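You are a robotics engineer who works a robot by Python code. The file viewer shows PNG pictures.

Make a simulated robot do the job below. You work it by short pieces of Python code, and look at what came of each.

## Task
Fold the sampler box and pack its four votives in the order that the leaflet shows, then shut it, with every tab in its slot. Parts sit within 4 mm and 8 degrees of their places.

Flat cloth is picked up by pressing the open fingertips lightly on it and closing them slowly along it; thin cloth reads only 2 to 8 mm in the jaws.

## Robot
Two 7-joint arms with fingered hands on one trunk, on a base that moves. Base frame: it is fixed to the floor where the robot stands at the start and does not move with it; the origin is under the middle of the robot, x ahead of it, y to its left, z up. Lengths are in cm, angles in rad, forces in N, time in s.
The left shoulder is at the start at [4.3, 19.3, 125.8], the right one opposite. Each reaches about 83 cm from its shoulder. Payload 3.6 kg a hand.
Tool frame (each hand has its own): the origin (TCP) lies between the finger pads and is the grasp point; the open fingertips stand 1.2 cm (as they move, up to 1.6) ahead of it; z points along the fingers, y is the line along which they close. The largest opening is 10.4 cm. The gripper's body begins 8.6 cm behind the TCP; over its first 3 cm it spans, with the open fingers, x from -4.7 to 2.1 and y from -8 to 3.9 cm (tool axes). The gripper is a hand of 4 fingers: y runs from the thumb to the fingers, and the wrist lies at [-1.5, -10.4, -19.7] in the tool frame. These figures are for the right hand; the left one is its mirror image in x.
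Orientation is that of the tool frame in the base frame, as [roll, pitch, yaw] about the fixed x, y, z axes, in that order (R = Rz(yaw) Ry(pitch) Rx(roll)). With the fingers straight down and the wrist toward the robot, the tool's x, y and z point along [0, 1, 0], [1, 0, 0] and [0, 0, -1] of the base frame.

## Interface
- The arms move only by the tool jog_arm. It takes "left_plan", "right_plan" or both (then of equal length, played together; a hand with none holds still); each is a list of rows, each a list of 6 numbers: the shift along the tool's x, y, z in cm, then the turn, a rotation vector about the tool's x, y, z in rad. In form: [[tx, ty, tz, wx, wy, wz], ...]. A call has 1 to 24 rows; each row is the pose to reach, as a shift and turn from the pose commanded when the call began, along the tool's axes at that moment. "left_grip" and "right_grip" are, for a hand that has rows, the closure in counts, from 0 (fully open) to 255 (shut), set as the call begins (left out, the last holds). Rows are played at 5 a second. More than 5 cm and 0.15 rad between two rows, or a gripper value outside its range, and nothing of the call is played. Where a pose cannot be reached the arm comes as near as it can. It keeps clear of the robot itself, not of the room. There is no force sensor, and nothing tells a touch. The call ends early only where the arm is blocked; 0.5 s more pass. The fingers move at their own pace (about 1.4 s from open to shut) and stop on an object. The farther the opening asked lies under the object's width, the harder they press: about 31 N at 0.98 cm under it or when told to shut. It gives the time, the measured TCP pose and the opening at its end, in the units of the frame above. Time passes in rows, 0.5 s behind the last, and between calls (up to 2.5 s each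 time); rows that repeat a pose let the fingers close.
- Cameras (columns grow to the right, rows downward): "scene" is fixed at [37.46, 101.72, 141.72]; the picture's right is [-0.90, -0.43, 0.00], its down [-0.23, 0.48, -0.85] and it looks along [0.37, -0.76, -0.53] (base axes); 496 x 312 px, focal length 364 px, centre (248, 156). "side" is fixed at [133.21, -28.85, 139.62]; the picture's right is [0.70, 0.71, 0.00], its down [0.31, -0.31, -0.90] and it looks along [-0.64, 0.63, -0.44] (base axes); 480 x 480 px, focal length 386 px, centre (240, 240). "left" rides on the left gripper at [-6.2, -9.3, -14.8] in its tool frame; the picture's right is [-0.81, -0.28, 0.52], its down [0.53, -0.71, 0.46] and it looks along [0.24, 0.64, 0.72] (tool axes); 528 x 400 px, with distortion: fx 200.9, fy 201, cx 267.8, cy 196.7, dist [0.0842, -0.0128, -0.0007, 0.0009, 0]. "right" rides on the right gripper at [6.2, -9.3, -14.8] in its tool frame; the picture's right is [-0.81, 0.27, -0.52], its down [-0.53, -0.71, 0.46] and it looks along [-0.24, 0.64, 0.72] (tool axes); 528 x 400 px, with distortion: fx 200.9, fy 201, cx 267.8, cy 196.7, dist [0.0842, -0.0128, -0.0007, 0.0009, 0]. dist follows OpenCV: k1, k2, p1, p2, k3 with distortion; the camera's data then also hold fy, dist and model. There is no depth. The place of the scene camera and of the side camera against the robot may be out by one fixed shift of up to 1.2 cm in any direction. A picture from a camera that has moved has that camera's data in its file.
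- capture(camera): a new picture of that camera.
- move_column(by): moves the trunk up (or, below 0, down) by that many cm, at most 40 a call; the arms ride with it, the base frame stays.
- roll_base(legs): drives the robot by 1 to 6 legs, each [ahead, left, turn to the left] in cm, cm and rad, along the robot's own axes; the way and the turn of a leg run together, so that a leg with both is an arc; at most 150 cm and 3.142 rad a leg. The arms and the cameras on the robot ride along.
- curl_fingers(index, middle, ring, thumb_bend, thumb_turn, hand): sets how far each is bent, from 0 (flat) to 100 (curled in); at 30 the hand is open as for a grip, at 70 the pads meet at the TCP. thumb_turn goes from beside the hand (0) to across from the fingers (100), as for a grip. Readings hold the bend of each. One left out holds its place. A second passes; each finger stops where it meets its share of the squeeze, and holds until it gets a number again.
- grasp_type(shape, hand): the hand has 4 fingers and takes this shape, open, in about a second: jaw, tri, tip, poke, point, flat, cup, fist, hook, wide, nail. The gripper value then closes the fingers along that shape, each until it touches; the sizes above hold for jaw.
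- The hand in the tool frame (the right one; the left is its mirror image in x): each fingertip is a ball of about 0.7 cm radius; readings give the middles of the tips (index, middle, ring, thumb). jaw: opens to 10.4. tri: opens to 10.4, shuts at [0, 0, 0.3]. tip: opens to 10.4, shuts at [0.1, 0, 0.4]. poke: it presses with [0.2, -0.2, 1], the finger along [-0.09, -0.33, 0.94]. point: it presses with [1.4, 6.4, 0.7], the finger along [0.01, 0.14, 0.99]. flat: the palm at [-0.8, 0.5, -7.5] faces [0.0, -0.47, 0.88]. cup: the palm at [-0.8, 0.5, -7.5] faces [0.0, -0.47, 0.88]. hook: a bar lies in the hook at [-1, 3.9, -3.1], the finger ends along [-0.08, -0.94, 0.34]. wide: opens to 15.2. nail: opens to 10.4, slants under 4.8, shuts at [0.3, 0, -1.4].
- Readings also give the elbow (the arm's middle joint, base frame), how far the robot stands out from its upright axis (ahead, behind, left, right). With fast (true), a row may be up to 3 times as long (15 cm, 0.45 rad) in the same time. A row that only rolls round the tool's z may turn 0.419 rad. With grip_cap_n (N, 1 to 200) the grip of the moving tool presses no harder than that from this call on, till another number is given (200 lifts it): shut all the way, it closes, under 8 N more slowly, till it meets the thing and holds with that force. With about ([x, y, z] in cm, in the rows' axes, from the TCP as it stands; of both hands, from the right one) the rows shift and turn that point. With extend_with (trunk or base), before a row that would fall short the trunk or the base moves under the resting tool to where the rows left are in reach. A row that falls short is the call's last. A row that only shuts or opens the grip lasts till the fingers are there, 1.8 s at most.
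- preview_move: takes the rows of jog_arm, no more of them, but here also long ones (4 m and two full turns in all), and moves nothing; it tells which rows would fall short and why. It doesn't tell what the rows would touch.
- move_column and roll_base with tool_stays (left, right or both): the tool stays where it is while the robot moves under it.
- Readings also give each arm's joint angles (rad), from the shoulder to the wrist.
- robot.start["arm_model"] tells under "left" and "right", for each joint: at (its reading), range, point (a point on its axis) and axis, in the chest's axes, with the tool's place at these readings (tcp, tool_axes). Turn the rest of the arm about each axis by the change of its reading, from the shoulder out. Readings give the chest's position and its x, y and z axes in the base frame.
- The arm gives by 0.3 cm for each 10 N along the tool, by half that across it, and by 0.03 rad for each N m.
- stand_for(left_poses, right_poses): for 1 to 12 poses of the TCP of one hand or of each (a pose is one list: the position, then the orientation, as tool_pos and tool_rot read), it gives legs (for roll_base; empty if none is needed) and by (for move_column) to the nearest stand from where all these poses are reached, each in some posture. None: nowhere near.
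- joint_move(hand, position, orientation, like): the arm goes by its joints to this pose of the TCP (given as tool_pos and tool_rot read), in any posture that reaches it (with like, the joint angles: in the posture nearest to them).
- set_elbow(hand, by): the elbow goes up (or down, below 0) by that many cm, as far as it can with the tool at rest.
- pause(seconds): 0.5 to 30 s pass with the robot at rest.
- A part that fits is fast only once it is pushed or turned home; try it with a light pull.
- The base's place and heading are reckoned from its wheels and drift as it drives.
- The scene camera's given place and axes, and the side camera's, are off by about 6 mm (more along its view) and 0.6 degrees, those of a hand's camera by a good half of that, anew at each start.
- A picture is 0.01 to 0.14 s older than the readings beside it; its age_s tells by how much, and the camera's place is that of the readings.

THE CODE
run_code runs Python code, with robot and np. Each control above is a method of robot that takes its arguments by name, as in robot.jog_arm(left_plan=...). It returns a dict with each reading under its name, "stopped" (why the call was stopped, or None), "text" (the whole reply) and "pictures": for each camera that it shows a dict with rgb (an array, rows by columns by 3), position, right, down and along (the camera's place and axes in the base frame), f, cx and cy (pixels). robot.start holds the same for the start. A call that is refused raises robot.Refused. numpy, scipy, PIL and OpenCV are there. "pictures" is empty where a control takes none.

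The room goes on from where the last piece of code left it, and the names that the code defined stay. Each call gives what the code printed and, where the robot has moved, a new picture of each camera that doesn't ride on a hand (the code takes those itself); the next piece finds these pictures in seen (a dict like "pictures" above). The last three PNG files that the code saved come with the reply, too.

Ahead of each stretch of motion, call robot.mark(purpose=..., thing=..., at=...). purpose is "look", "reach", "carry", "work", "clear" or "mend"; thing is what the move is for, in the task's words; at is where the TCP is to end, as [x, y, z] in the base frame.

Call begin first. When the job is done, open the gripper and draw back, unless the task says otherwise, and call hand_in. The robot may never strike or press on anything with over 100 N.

Request:
begin()

```text
The code runs in /workdir/runs/start0.
time: 0.0
left_tool_pos: [31.92, 41.45, 118.83]
left_tool_rot: [3.141, 0.0, 1.571]
left_opening: 10.35
left_shape: jaw
left_bend: [30.0, 30.0, 30.0, 30.0, 97.0]
left_fingertips: [[-0.58, 5.82, 0.27], [1.18, 5.89, 0.39], [2.8, 6.0, -0.01], [0.06, -5.9, 0.2]]
left_joint angles: [-0.164, 1.239, 1.227, 2.218, 1.504, -1.714, 0.335]
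left_elbow: [1.46, 49.42, 118.81]
right_tool_pos: [35.39, 3.34, 119.32]
right_tool_rot: [-3.139, 0.001, 1.568]
right_opening: 10.36
right_shape: jaw
right_bend: [30.0, 30.0, 30.0, 30.0, 97.0]
right_fingertips: [[0.64, 5.78, 0.27], [-1.04, 5.88, 0.36], [-2.8, 5.96, 0.0], [0.05, -5.93, 0.15]]
right_joint angles: [2.189, 0.291, -1.33, 2.204, -1.77, 1.873, -1.3]
right_elbow: [33.33, -25.36, 135.57]
trunk travel left (down, up): [-48.3, 5.3]
robot x, y, heading: [0.08, -0.08, 0.002]
stands out: [43.0, 26.0, 56.0, 32.3]
chest position: [2.33, -0.02, 126.44]
chest axes: [[0.9489, 0.0, -0.3157], [0.0, 1.0, 0.0], [0.3157, 0.0, 0.9489]]
at 0 s; pictures: scene, side
```

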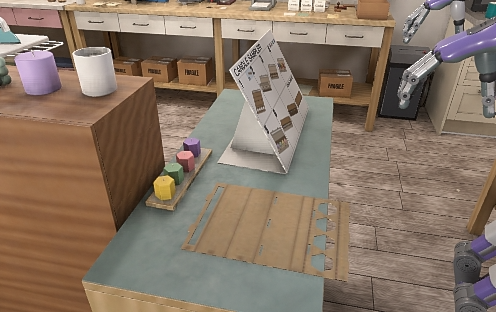

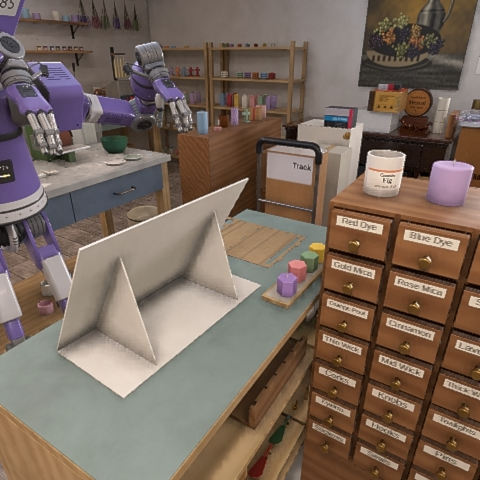

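```python
from PIL import Image
import numpy as np, cv2, json
print(robot.start.keys())
def save(p, name, s=2, crop=None):
    a = p['rgb'] if isinstance(p, dict) else p
    if crop: a = a[crop[1]:crop[3], crop[0]:crop[2]]
    im = Image.fromarray(a.astype(np.uint8)); im = im.resize((int(im.width*s), int(im.height*s)), Image.LANCZOS); im.save(name)
L = robot.capture(camera='left'); R = robot.capture(camera='right')
print(L.keys())
for k,r in (('left',L),('right',R)):
    p = r['pictures'][k]
    print({a:b for a,b in p.items() if a!='rgb'})
    save(p, k+'.png', 2)
sc = robot.start['pictures']['scene']
print({a:b for a,b in sc.items() if a!='rgb'})
save(sc,'scene.png',4,(130,10,400,300))
print(robot.start['arm_model'])
```

```text
dict_keys(['stopped', 'text', 'time', 'left_tool_pos', 'left_tool_rot', 'left_opening', 'left_shape', 'left_bend', 'left_fingertips', 'left_joint angles', 'left_elbow', 'right_tool_pos', 'right_tool_rot', 'right_opening', 'right_shape', 'right_bend', 'right_fingertips', 'right_joint angles', 'right_elbow', 'trunk travel left (down, up)', 'robot x, y, heading', 'stands out', 'chest position', 'chest axes', 'pictures', 'arm_model'])
dict_keys(['stopped', 'text', 'taken', 'pictures'])
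{'position': array([ 22.54,  35.22, 133.55]), 'right': array([-0.274 , -0.8101, -0.5183]), 'down': array([-0.7125,  0.533 , -0.4564]), 'along': array([ 0.6459,  0.2442, -0.7233]), 'f': 200.9, 'cx': 267.8, 'cy': 196.7, 'fy': 201.0, 'dist': array([ 0.0842, -0.0128, -0.0007,  0.0009,  0.    ]), 'model': 'radial', 'age_s': 0.042}
{'position': array([ 26.06,   9.6 , 134.03]), 'right': array([ 0.2745, -0.8103,  0.5179]), 'down': array([-0.7134, -0.5327, -0.4553]), 'along': array([ 0.6447, -0.2445, -0.7242]), 'f': 200.9, 'cx': 267.8, 'cy': 196.7, 'fy': 201.0, 'dist': array([ 0.0842, -0.0128, -0.0007,  0.0009,  0.    ]), 'model': 'radial', 'age_s': 0.034}
{'position': array([ 37.46, 101.72, 141.72]), 'right': array([-0.9014, -0.4329,  0.    ]), 'down': array([-0.2299,  0.4787, -0.8474]), 'along': array([ 0.3668, -0.7639, -0.531 ]), 'f': 364.2, 'cx': 248.0, 'cy': 156.0, 'age_s': 0.035}
{'left': {'at': [-0.16458, 1.23866, 1.22714, 2.21849, 1.50412, -1.71339, 0.33441], 'range': [[-1.15192, 2.96706], [-0.40143, 2.56563], [-2.56563, 2.56563], [0.03491, 2.51327], [-2.86234, 2.86234], [-2.00713, 2.00713], [-3.00197, 3.00197]], 'point': [[2.0, 12.46, 0.0], [2.0, 19.26, 0.0], [1.5, 28.11, -3.01], [1.73, 49.65, -7.64], [6.26, 49.39, 0.9], [14.36, 43.02, 17.55], [18.88, 43.01, 14.43]], 'axis': [[0.0, -1.0, 0.0], [0.9865, 0.0, -0.1638], [0.0534, -0.9453, 0.3217], [0.8766, -0.1099, -0.4684], [-0.4136, 0.3255, -0.8503], [-0.187, -0.9444, -0.2705], [-0.8232, 0.0004, 0.5678]], 'slides': [False, False, False, False, False, False, False], 'tcp': [30.49, 41.51, 2.13], 'tool_axes': [[0.0007, 1.0, 0.0003], [0.9488, -0.0008, 0.3158], [0.3158, 0.0001, -0.9488]]}, 'right': {'at': [2.18812, 0.29217, -1.33064, 2.20453, -1.77011, 1.87326, -1.29975], 'range': [[-1.15192, 2.96706], [-0.40143, 2.56563], [-2.56563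, 2.56563], [0.03491, 2.51327], [-2.86234, 2.86234], [-2.00713, 2.00713], [-3.00197, 3.00197]], 'point': [[2.0, -12.46, 0.0], [2.0, -19.26, 0.0], [9.31, -21.96, 5.19], [26.63, -25.54, 18.33], [25.03, -16.13, 19.87], [17.4, 1.89, 19.05], [21.93, 1.89, 15.93]], 'axis': [[0.0, -1.0, 0.0], [0.5788, 0.0, -0.8155], [0.7809, -0.288, 0.5543], [-0.6181, -0.2277, 0.7524], [-0.3894, 0.9201, -0.0414], [-0.5469, -0.2672, -0.7934], [0.8234, -0.0007, -0.5674]], 'slides': [False, False, False, False, False, False, False], 'tcp': [33.55, 3.38, 3.64], 'tool_axes': [[0.0009, 1.0, 0.0], [0.9487, -0.0008, 0.3161], [0.3161, -0.0003, -0.9487]]}}
at 0 s; pictures: left.png, right.png, scene.png
```

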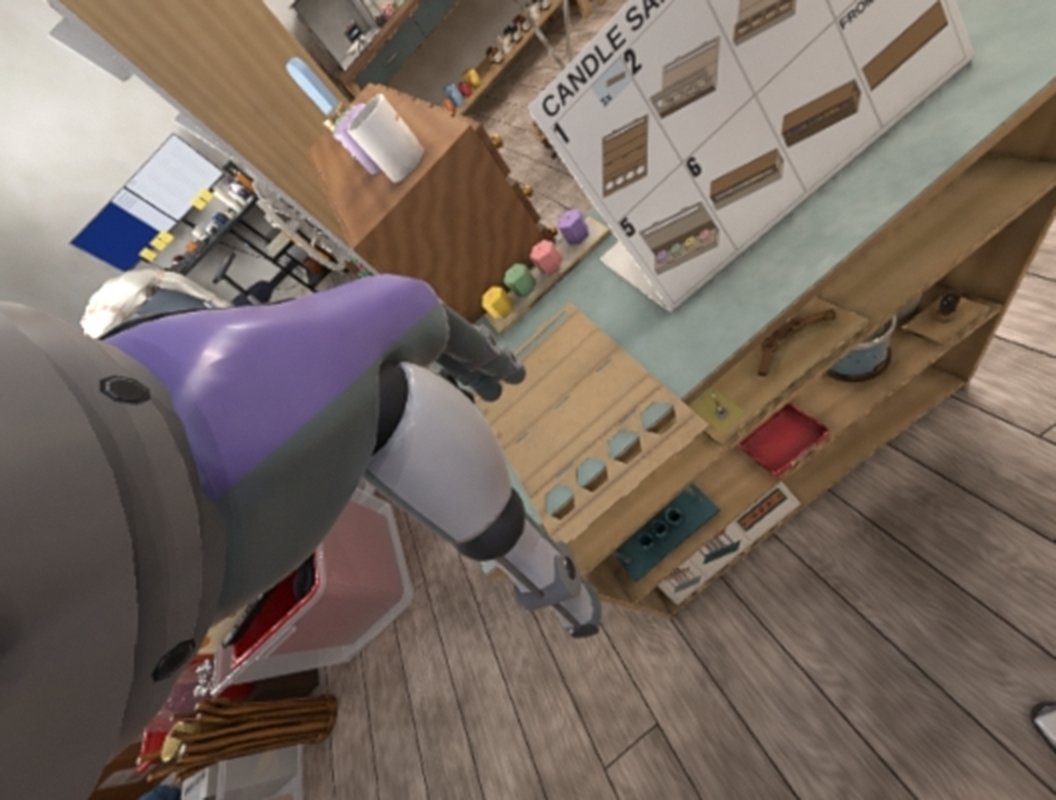

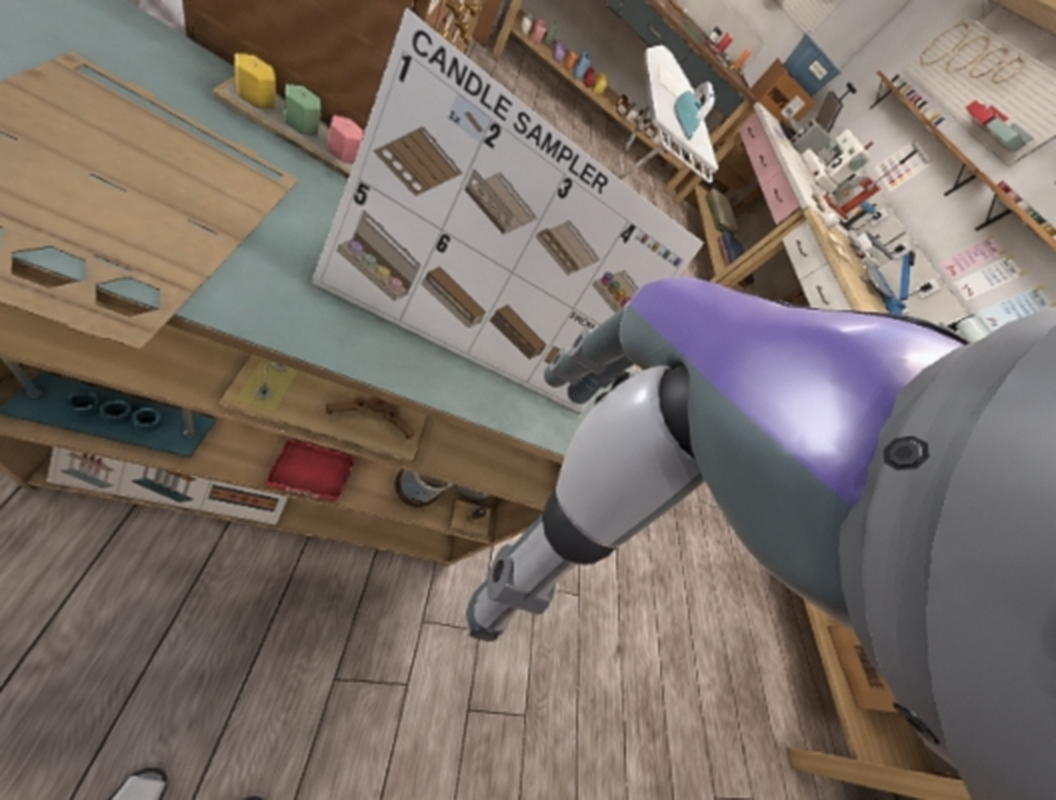

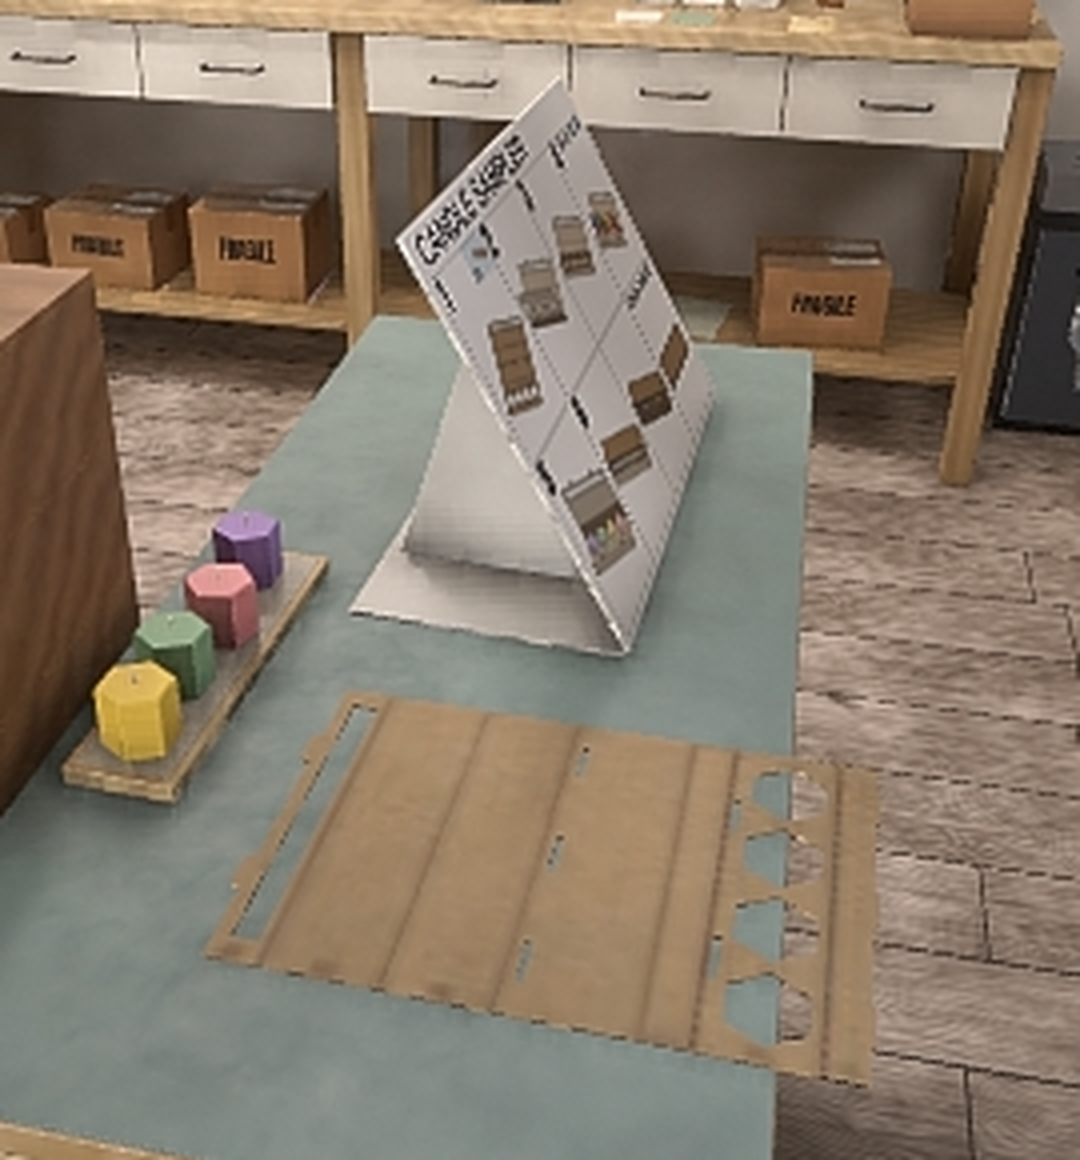

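```python
def ray(p,u,v):
    if 'dist' in p:
        K=np.array([[p['f'],0,p['cx']],[0,p.get('fy',p['f']),p['cy']],[0,0,1.]])
        x,y=cv2.undistortPointsIter(np.array([[[u,v]]],float),K,np.array(p['dist'],float),None,None,(cv2.TERM_CRITERIA_COUNT|cv2.TERM_CRITERIA_EPS,100,1e-10))[0,0]
    else:
        x=(u-p['cx'])/p['f']; y=(v-p['cy'])/p['f']
    d=np.array(p['along'])+x*np.array(p['right'])+y*np.array(p['down'])
    return np.array(p['position'],float), d/np.linalg.norm(d)
def proj(p,P):
    P=np.asarray(P,float); q=P-np.array(p['position'])
    z=q@np.array(p['along']); x=q@np.array(p['right'])/z; y=q@np.array(p['down'])/z
    if 'dist' in p:
        k1,k2,p1,p2,k3=p['dist']; r2=x*x+y*y; s=1+k1*r2+k2*r2*r2+k3*r2**3
        bad=(r2>4)|(z<=0)
        x,y=x*s+2*p1*x*y+p2*(r2+2*x*x), y*s+p1*(r2+2*y*y)+2*p2*x*y
        x=np.where(bad,-99,x)
    return np.stack([p['f']*x+p['cx'], p.get('fy',p['f'])*y+p['cy']],-1)
def onz(p,u,v,z):
    o,d=ray(p,u,v); return o+d*(z-o[2])/d[2]
def tri(obs):
    A=np.zeros((3,3)); b=np.zeros(3); rs=[]
    for p,u,v in obs:
        o,d=ray(p,u,v); M=np.eye(3)-np.outer(d,d); A+=M; b+=M@o; rs.append((o,M))
    X=np.linalg.solve(A,b); return X,[round(float(np.linalg.norm(M@(X-o))),2) for o,M in rs]
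def warp(p,O,U,V,w,h,ppc):
    O,U,V=map(lambda a:np.array(a,float),(O,U,V))
    j,i=np.meshgrid(np.arange(int(w*ppc)),np.arange(int(h*ppc)))
    P=O+j[...,None]/ppc*U+i[...,None]/ppc*V
    uv=proj(p,P).astype(np.float32)
    return cv2.remap(p['rgb'].astype(np.uint8),uv[...,0],uv[...,1],cv2.INTER_CUBIC)
np.set_printoptions(precision=2,suppress=True)
pl0=L['pictures']['left']; pr0=R['pictures']['right']; sc0=robot.start['pictures']['scene']; sd0=robot.start['pictures']['side']
def S(x,y): return (sc0,130+x/4-.5,10+y/4-.5)
def Lp(x,y): return (pl0,x/2-.5,y/2-.5)
def Rp(x,y): return (pr0,x/2-.5,y/2-.5)
print('blank far right',tri([S(350,690),Lp(571,304),Rp(298,180)]))
print('blank near right',tri([S(880,768),Lp(709,424),Rp(143,347)]))
print('blank far left',tri([S(206,955),Rp(70,54)]))
print('blank near left',tri([S(868,1086),Lp(560,546)]))
print('leaflet BL',tri([S(626,655),Lp(671,309),Rp(314,284)]))
print('leaflet TL',tri([S(397,240),Lp(530,106),Rp(408,9)]))
print('leaflet TR',tri([S(559,78),Rp(703,240)]))
print('leaflet BR',tri([S(716,395),Lp(972,60)]))
print('yellow top',tri([S(137,682),Lp(495,293),Rp(254,64)]))
print('green top',tri([S(174,628),Lp(518,272),Rp(303,94)]))
print('pink top',tri([S(220,579),Lp(545,249),Rp(347,126)]))
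print('purple top',tri([S(247,525),Lp(572,217)]))
save(sd0,'side.png',5,(190,190,350,320))
```

```text
blank far right (array([76.39, 38.71, 87.72]), [0.16, 0.37, 0.3])
blank near right (array([44.85, 32.26, 87.99]), [0.1, 0.2, 0.16])
blank far left (array([71.75, 60.92, 87.58]), [0.14, 0.14])
blank near left (array([40.43, 54.8 , 87.97]), [0.09, 0.09])
leaflet BL (array([62.38, 27.37, 87.79]), [0.18, 0.44, 0.29])
leaflet TL (array([ 76.96,  29.89, 114.2 ]), [0.21, 0.3, 0.11])
leaflet TR (array([ 84.26, -11.57, 114.1 ]), [0.29, 0.29])
leaflet BR (array([ 69.23, -13.53,  87.99]), [0.14, 0.14])
yellow top (array([83.92, 49.31, 93.24]), [0.14, 0.29, 0.15])
green top (array([85.27, 43.87, 93.16]), [0.07, 0.06, 0.02])
pink top (array([85.99, 37.87, 93.04]), [0.02, 0.05, 0.03])
purple top (array([88.38, 31.21, 93.09]), [0.14, 0.14])
at 0 s; pictures: side.png
```

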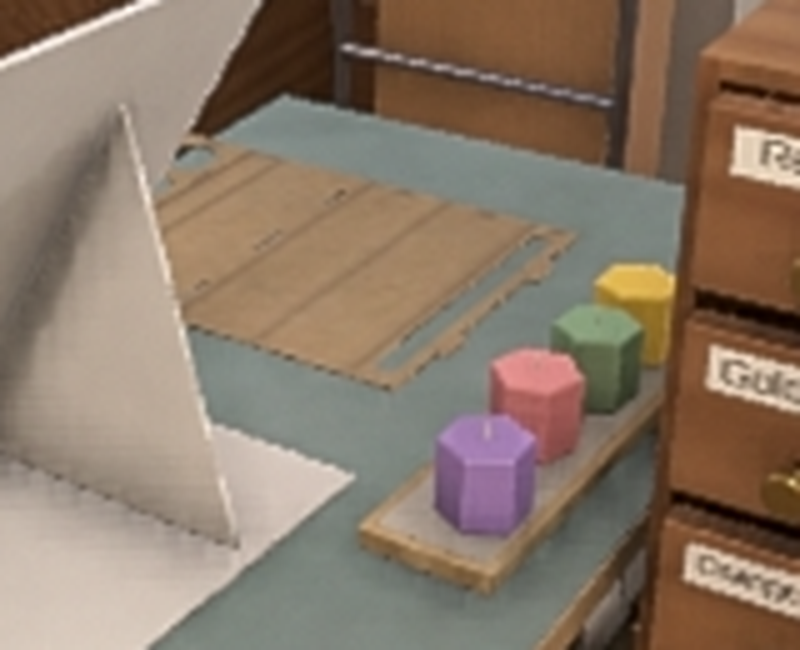

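```python
TL=np.array([76.96,29.89,114.2]); TR=np.array([84.1,-11.4,114.1]); BL=np.array([62.38,27.37,87.9])
LU=(TR-TL)/np.linalg.norm(TR-TL); LV=(BL-TL)/np.linalg.norm(BL-TL)
print(np.linalg.norm(TR-TL),np.linalg.norm(BL-TL),LU,LV,np.cross(LV,LU))
Image.fromarray(warp(pr0,TL-LU-LV,LU,LV,44,32,30)).save('a.png')
Image.fromarray(warp(pl0,TL-LU-LV,LU,LV,44,32,30)).save('b.png')
ims=[warp(p,[95,70,87.85],[0,-1,0],[-1,0,0],45,60,14) for p in (sc0,pl0,pr0)]
Image.fromarray(np.hstack(ims)).save('c.png')
```

```text
41.90290801364507 30.17642788668002 [ 0.17 -0.99 -0.  ] [-0.48 -0.08 -0.87] [-0.86 -0.15  0.49]
at 0 s; pictures: a.png, b.png, c.png
```

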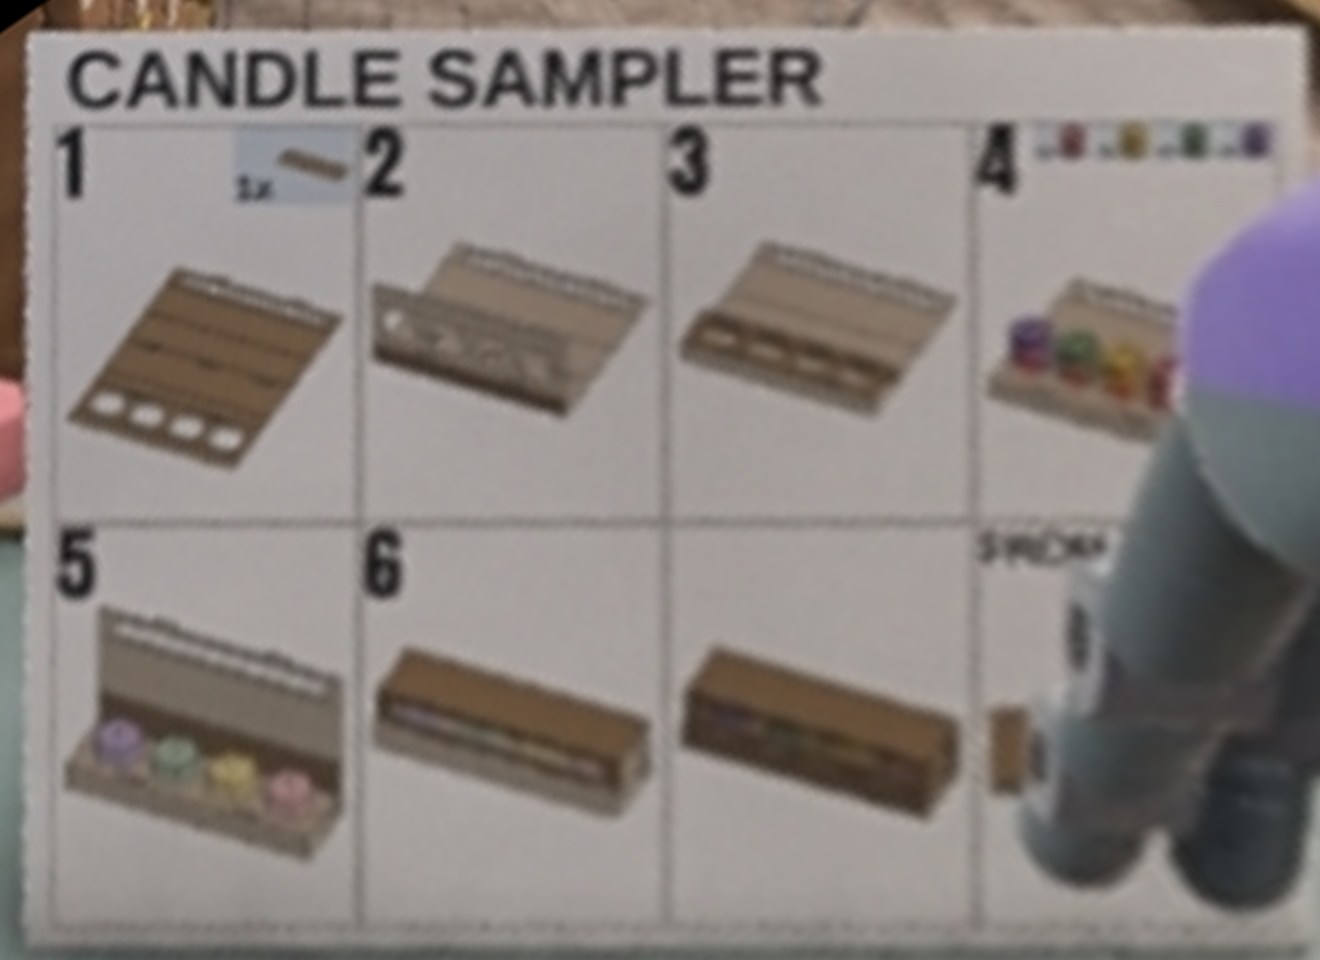

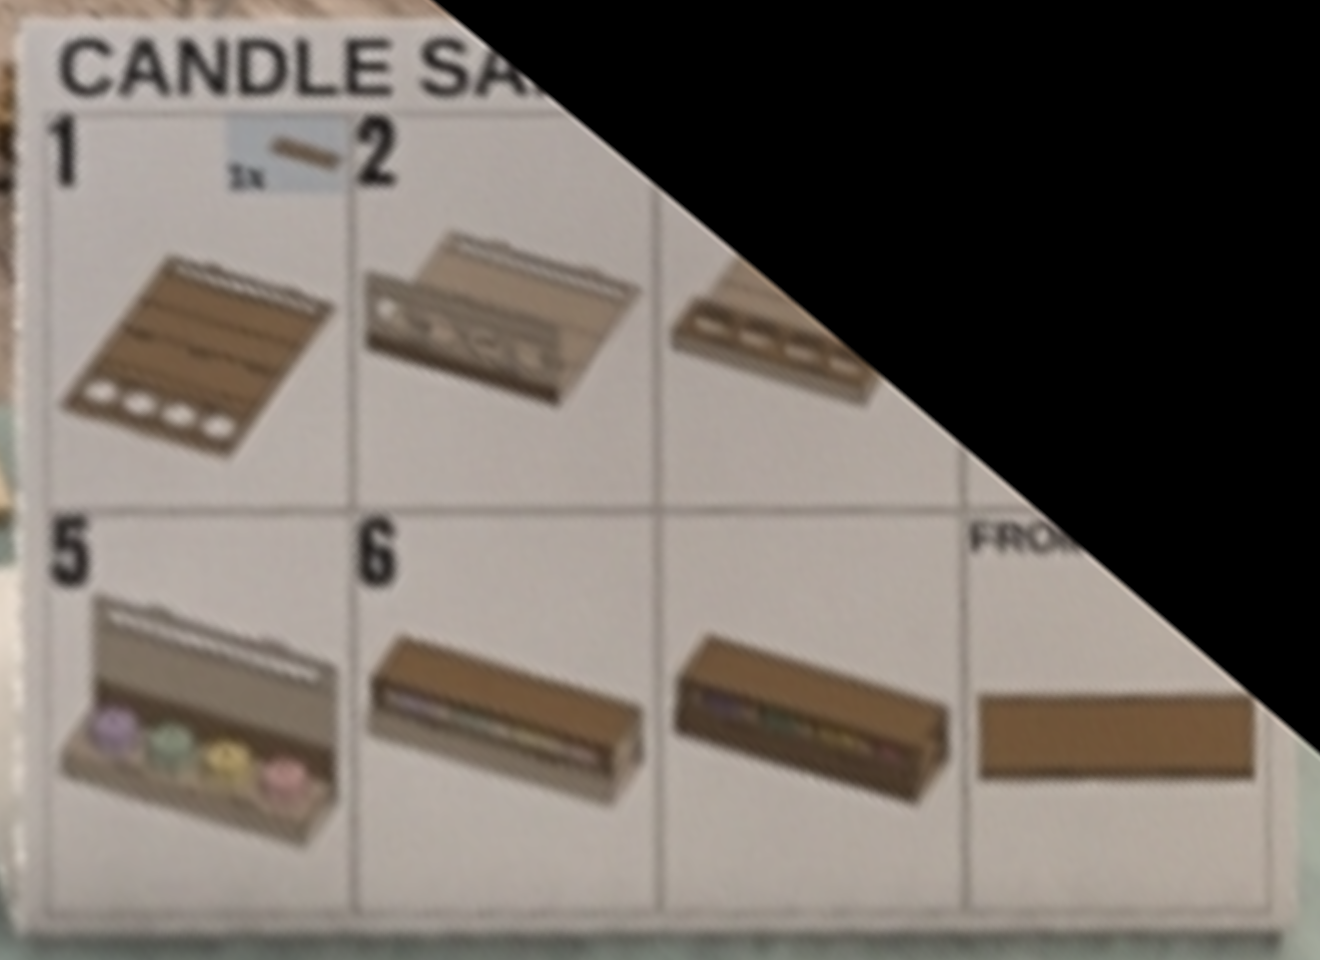

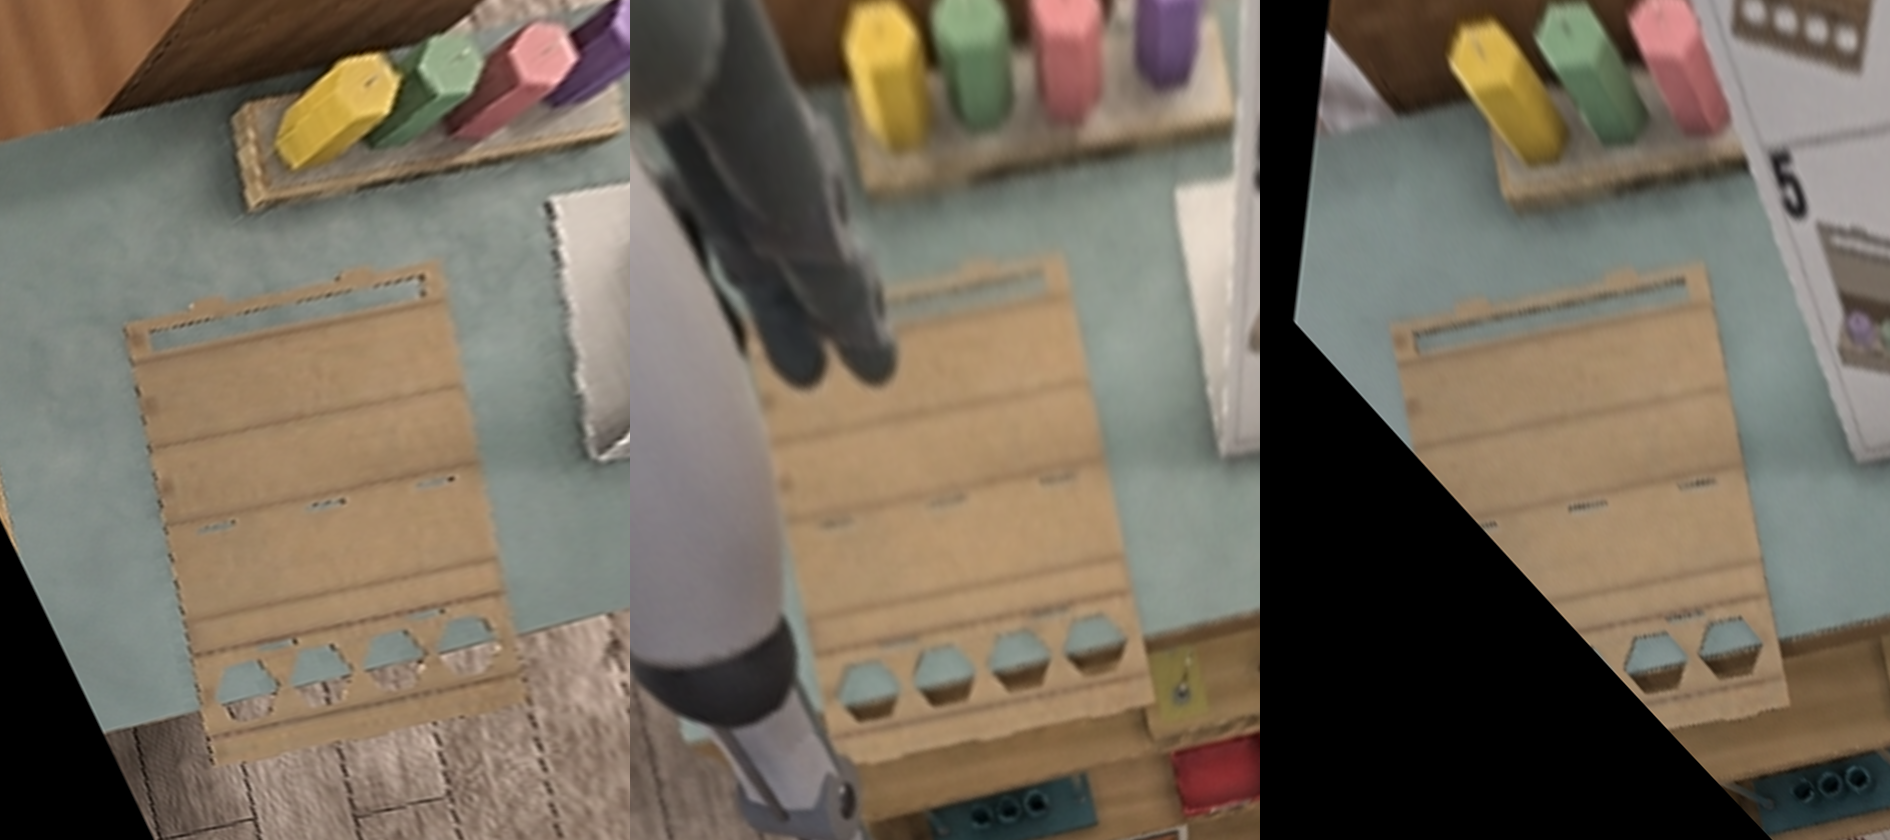

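```python
from PIL import ImageDraw
TH=0.2017
def frame(th): return np.array([np.cos(th),np.sin(th),0]),np.array([-np.sin(th),np.cos(th),0])
EU,EV=frame(TH); EZ=np.array([0,0,1.])
O=np.array([42.6,43.55,87.9])
def B(u,v,z=0): return O+u*EU+v*EV+z*EZ
def toB(P): d=np.array(P)-O; return np.array([d@EU,d@EV,d[2]])
def top(p,u0,u1,v0,v1,z=0,ppc=30,grid=True,step=1):
    a=warp(p,B(u1,v1,z),-EV,-EU,v1-v0,u1-u0,ppc); im=Image.fromarray(a); d=ImageDraw.Draw(im)
    if grid:
        for u in range(int(np.ceil(u0)),int(u1)+1,step):
            y=(u1-u)*ppc; d.line([(0,y),(12,y)],fill=(255,0,0)); d.text((14,y-5),str(u),fill=(255,255,0))
        for v in range(int(np.ceil(v0)),int(v1)+1,step):
            x=(v1-v)*ppc; d.line([(x,0),(x,12)],fill=(255,0,0)); d.text((x-5,14),str(v),fill=(255,255,0))
    return np.array(im)
Image.fromarray(top(sc0,-2,35,-14,14,ppc=32)).save('a.png')
Image.fromarray(top(pl0,-2,35,-14,14,ppc=32)).save('b.png')
Image.fromarray(top(pr0,-2,35,-14,14,ppc=32)).save('c.png')
```

```text
at 0 s; pictures: a.png, b.png, c.png
```

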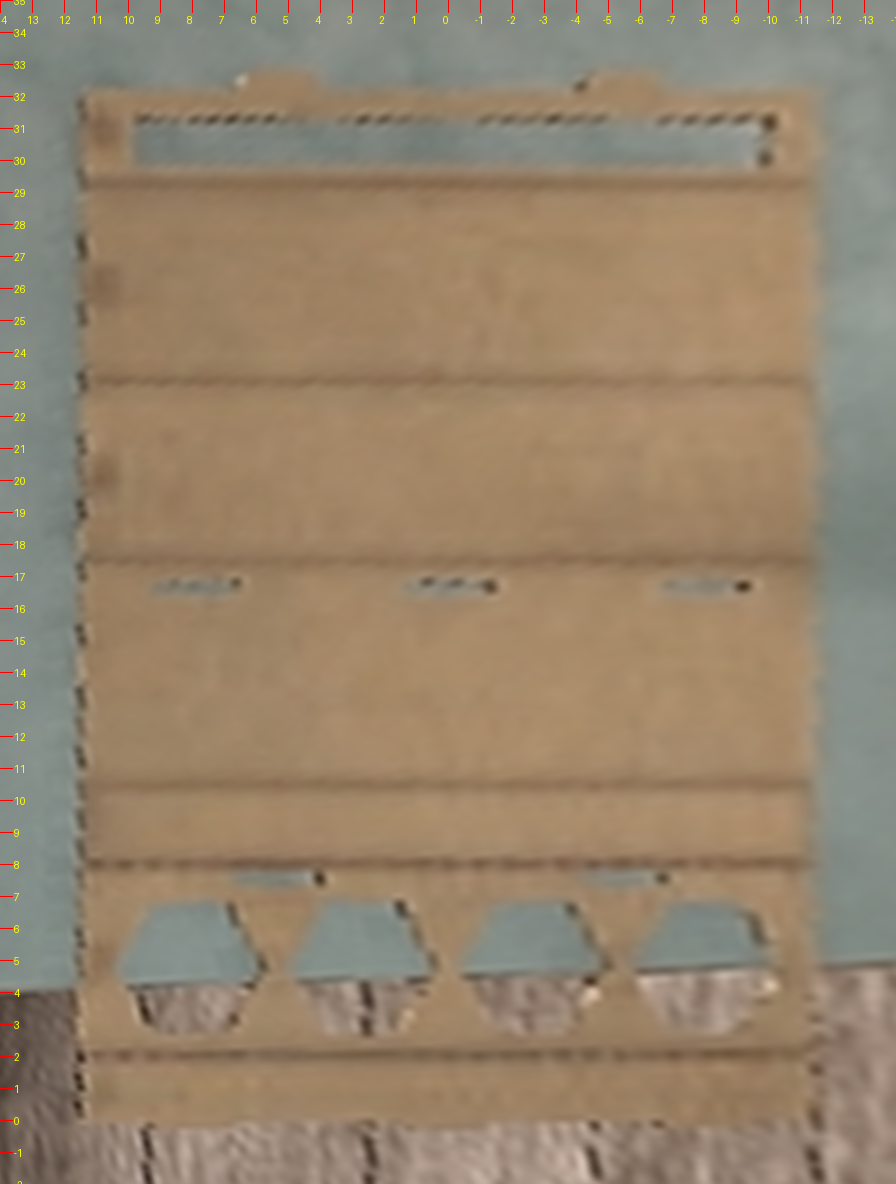

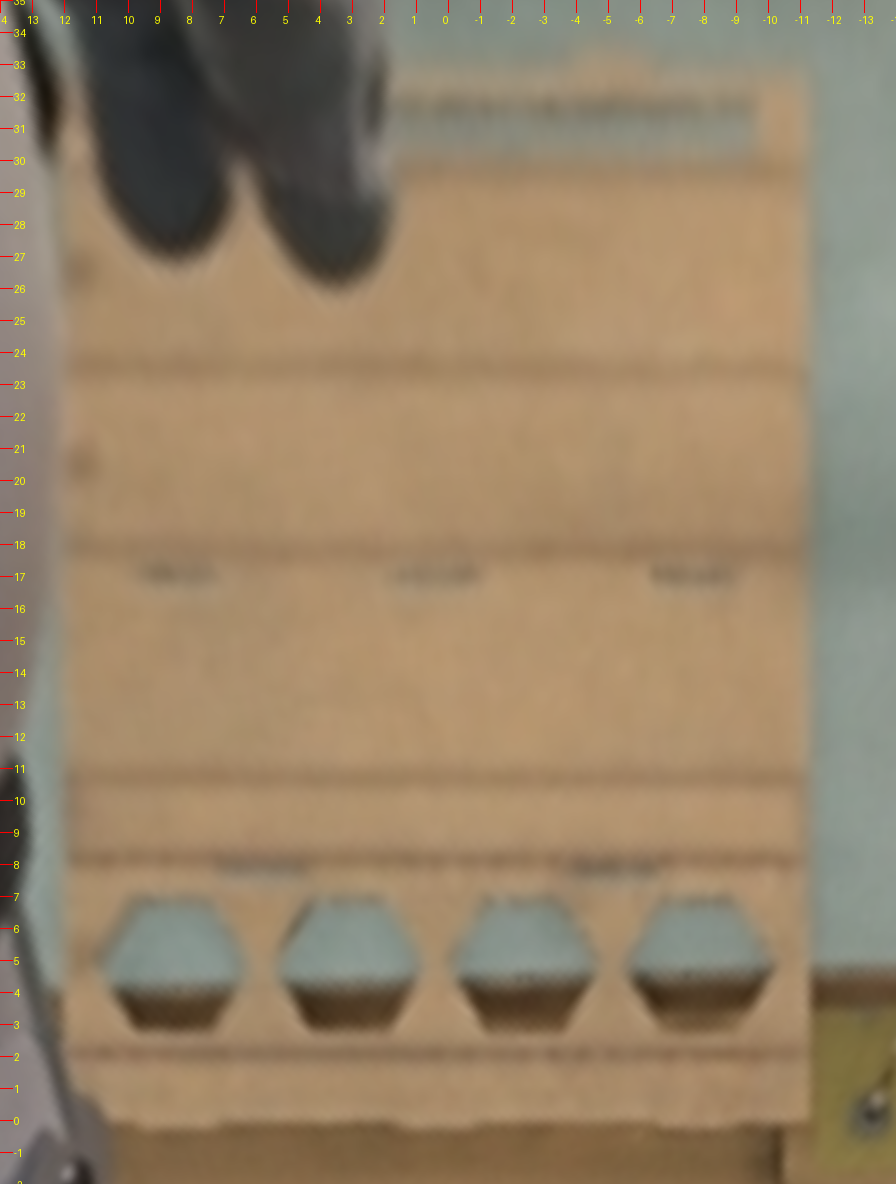

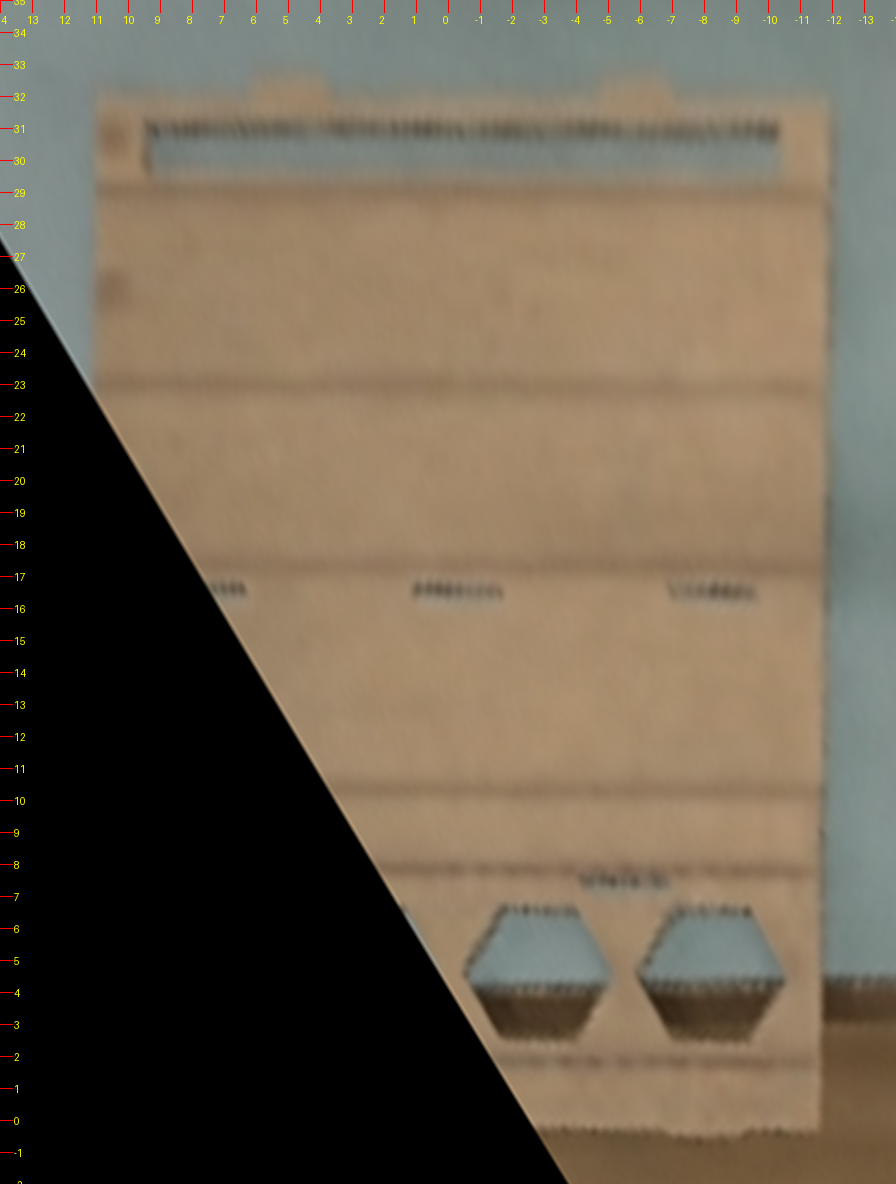

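```python
from scipy.spatial.transform import Rotation as Ro
save(sd0,'a.png',3,(0,0,240,400)); save(sc0,'b.png',4,(330,0,496,312))
def Rm(rpy): return Ro.from_euler('xyz',rpy).as_matrix()
def rpy(R): return Ro.from_matrix(R).as_euler('xyz')
def rot(ax,a): return Ro.from_rotvec(np.array(ax,float)/np.linalg.norm(ax)*a).as_matrix()
Rdown=np.stack([EV,EU,-EZ],1)
D=np.pi/180
def pose(P,R): return [float(x) for x in list(P)+list(rpy(R))]
# fold angle a (deg): 0 = z along +u, 90 = z down
def Rf(a): return rot(EV,(a-90)*D)@Rdown
print(Rf(0),Rf(90))
for n,P in dict(y=[83.92,49.31,93.24],g=[85.27,43.87,93.16],p=[85.99,37.87,93.04],v=[88.38,31.21,93.09]).items(): print(n,toB(P))
print(toB([0,0,0]), toB([62.38,27.37,87.8]), toB([76.96,29.89,114.2]))
r=robot.stand_for(right_poses=[pose(B(1,-3,0),Rf(20)),pose(B(2,-3,1),Rf(110)),pose(B(14,-3,4),Rf(90))],left_poses=[pose(B(15,9,1),Rdown),pose(B(42,-3,4),Rdown),pose(B(42,-20,4),Rdown)])
print(r)
```

```text
[[-0.2   0.    0.98]
 [ 0.98  0.    0.2 ]
 [ 0.    1.   -0.  ]] [[-0.2   0.98  0.  ]
 [ 0.98  0.2   0.  ]
 [ 0.    0.   -1.  ]]
y [41.64 -2.63  5.34]
g [41.87 -8.23  5.26]
p [ 41.37 -14.26   5.14]
v [ 42.38 -21.26   5.19]
[-50.46 -34.13 -87.9 ] [ 16.14 -19.81  -0.1 ] [ 30.93 -20.27  26.3 ]
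{'stopped': None, 'text': 'legs: None\nby: None', 'legs': None, 'by': None, 'pictures': {}}
at 0 s; pictures: scene, side, a.png, b.png
```

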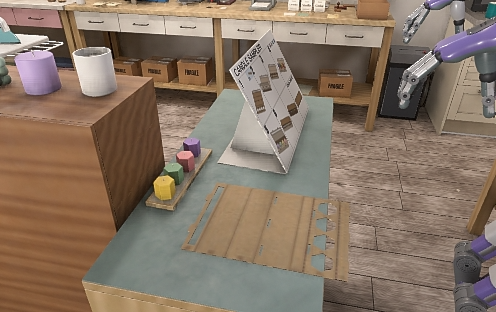

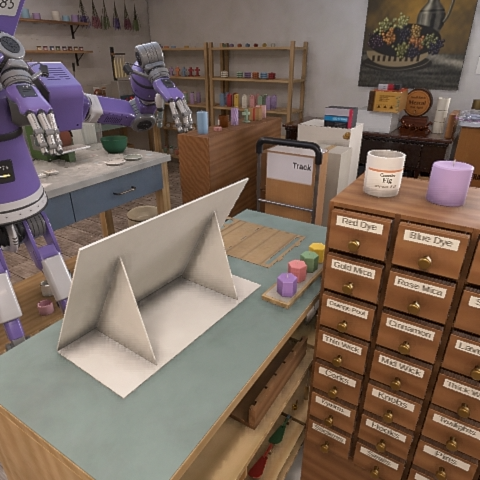

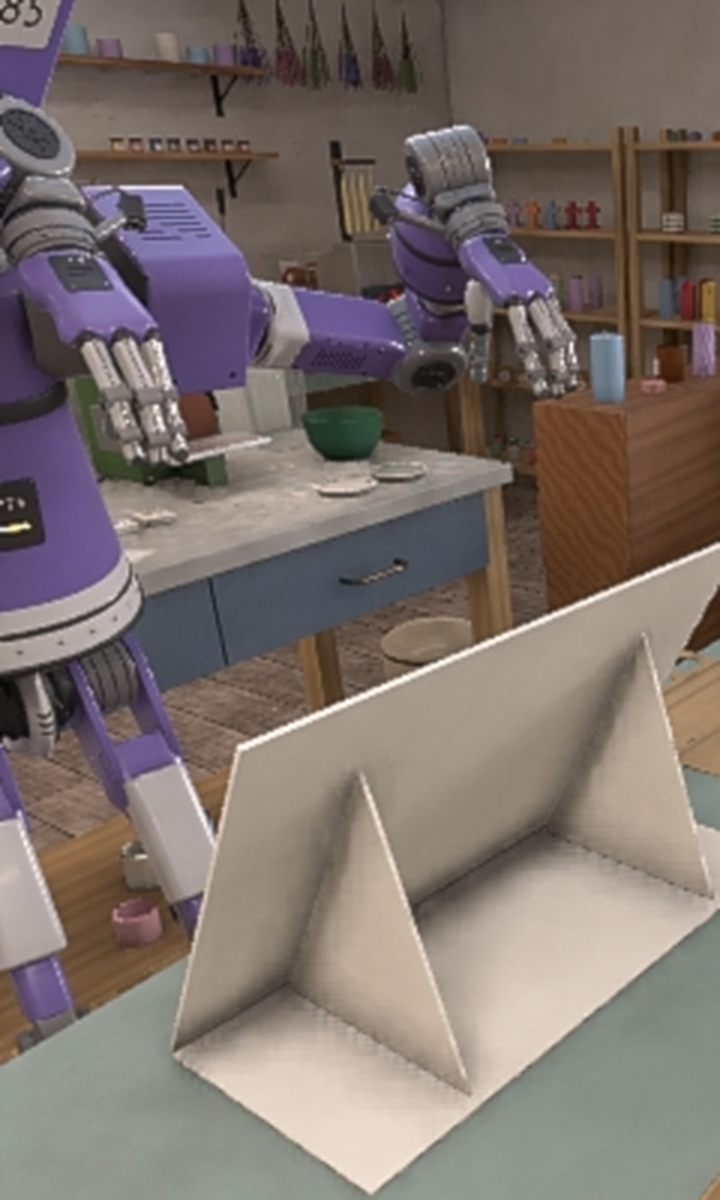

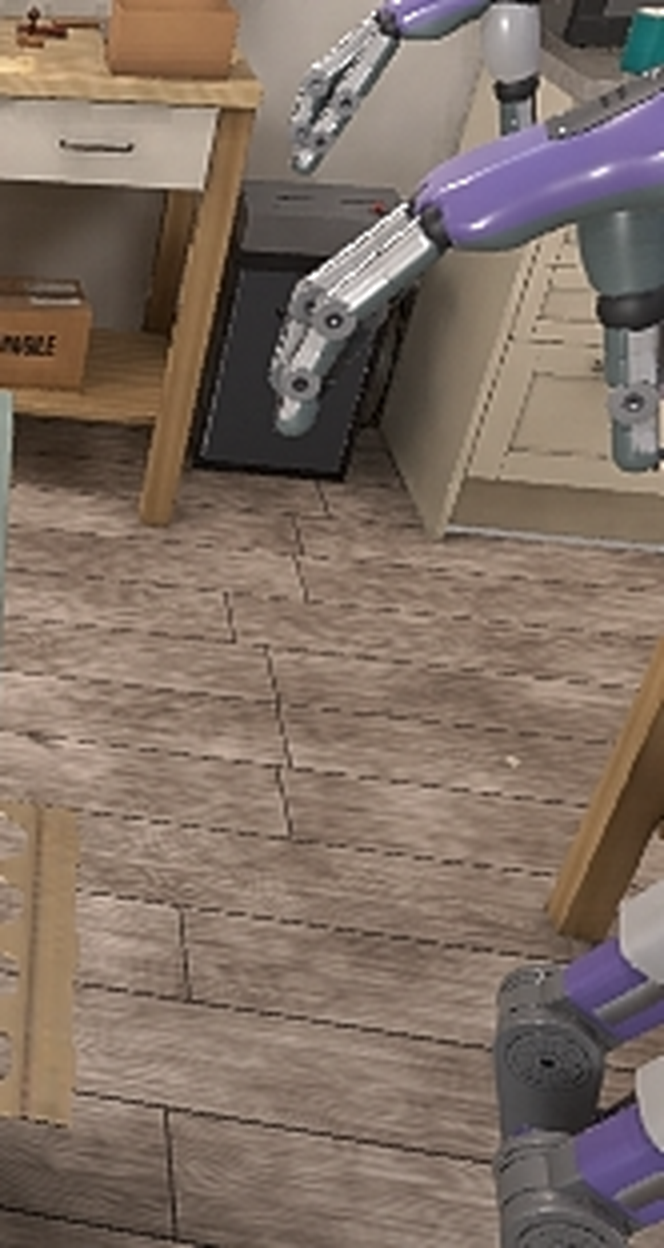

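```python
def sf(**k):
    r=robot.stand_for(**k); return r['legs'],r['by']
for a in (0,20,40,60,90,110,130,150,180):
    print(a, sf(right_poses=[pose(B(1,-3,0),Rf(a))]))
print('L hold',sf(left_poses=[pose(B(15,9,1),Rdown)]))
for v in (-3,-8,-14,-21):
    print('vot',v,sf(left_poses=[pose(B(42,v,4),Rdown)]),sf(right_poses=[pose(B(42,v,4),Rdown)]),sf(left_poses=[pose(B(42,v,4),Rf(60))]),sf(right_poses=[pose(B(42,v,4),Rf(60))]))
print('fold',sf(right_poses=[pose(B(1,-3,0),Rf(30)),pose(B(2,-3,1),Rf(110)),pose(B(14,-3,4),Rf(90))],left_poses=[pose(B(15,9,1),Rdown)]))
```

```text
0 ([[0.0, 15.0, 0.0]], -30.0)
20 ([[0.0, 15.0, 0.0]], -20.0)
40 ([[0.0, 15.0, 0.0]], -10.0)
60 ([[0.0, 15.0, 0.0]], -10.0)
90 ([[15.0, 15.0, 0.0]], 0.0)
110 ([[15.0, 15.0, 0.0]], -10.0)
130 ([[22.5, 22.5, 0.0]], 0.0)
150 ([[22.5, 22.5, 0.0]], -10.0)
180 ([[15.0, 37.5, 0.0]], -20.0)
L hold ([[7.5, 7.5, 0.0]], 0.0)
vot -3 ([[22.5, 15.0, 0.0]], -10.0) ([[15.0, 37.5, 0.0], [0.0, 0.0, 0.524]], -10.0) ([[15.0, 15.0, 0.0]], -10.0) ([[22.5, 22.5, 0.0], [0.0, 0.0, 0.262]], -20.0)
vot -8 ([[22.5, 7.5, 0.0]], -10.0) ([[22.5, 22.5, 0.0], [0.0, 0.0, 0.524]], -10.0) ([[15.0, 7.5, 0.0]], -10.0) ([[22.5, 22.5, 0.0], [0.0, 0.0, 0.262]], -10.0)
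vot -14 ([[22.5, 7.5, 0.0]], -10.0) ([[22.5, 22.5, 0.0], [0.0, 0.0, 0.524]], -10.0) ([[15.0, 7.5, 0.0]], -10.0) ([[22.5, 22.5, 0.0]], -20.0)
vot -21 ([[22.5, 7.5, 0.0]], -10.0) ([[22.5, 22.5, 0.0], [0.0, 0.0, 0.262]], -20.0) ([[15.0, 7.5, 0.0]], -10.0) ([[22.5, 22.5, 0.0]], -10.0)
fold ([[7.5, 22.5, 0.0]], -10.0)
at 0 s; pictures: scene, side
```

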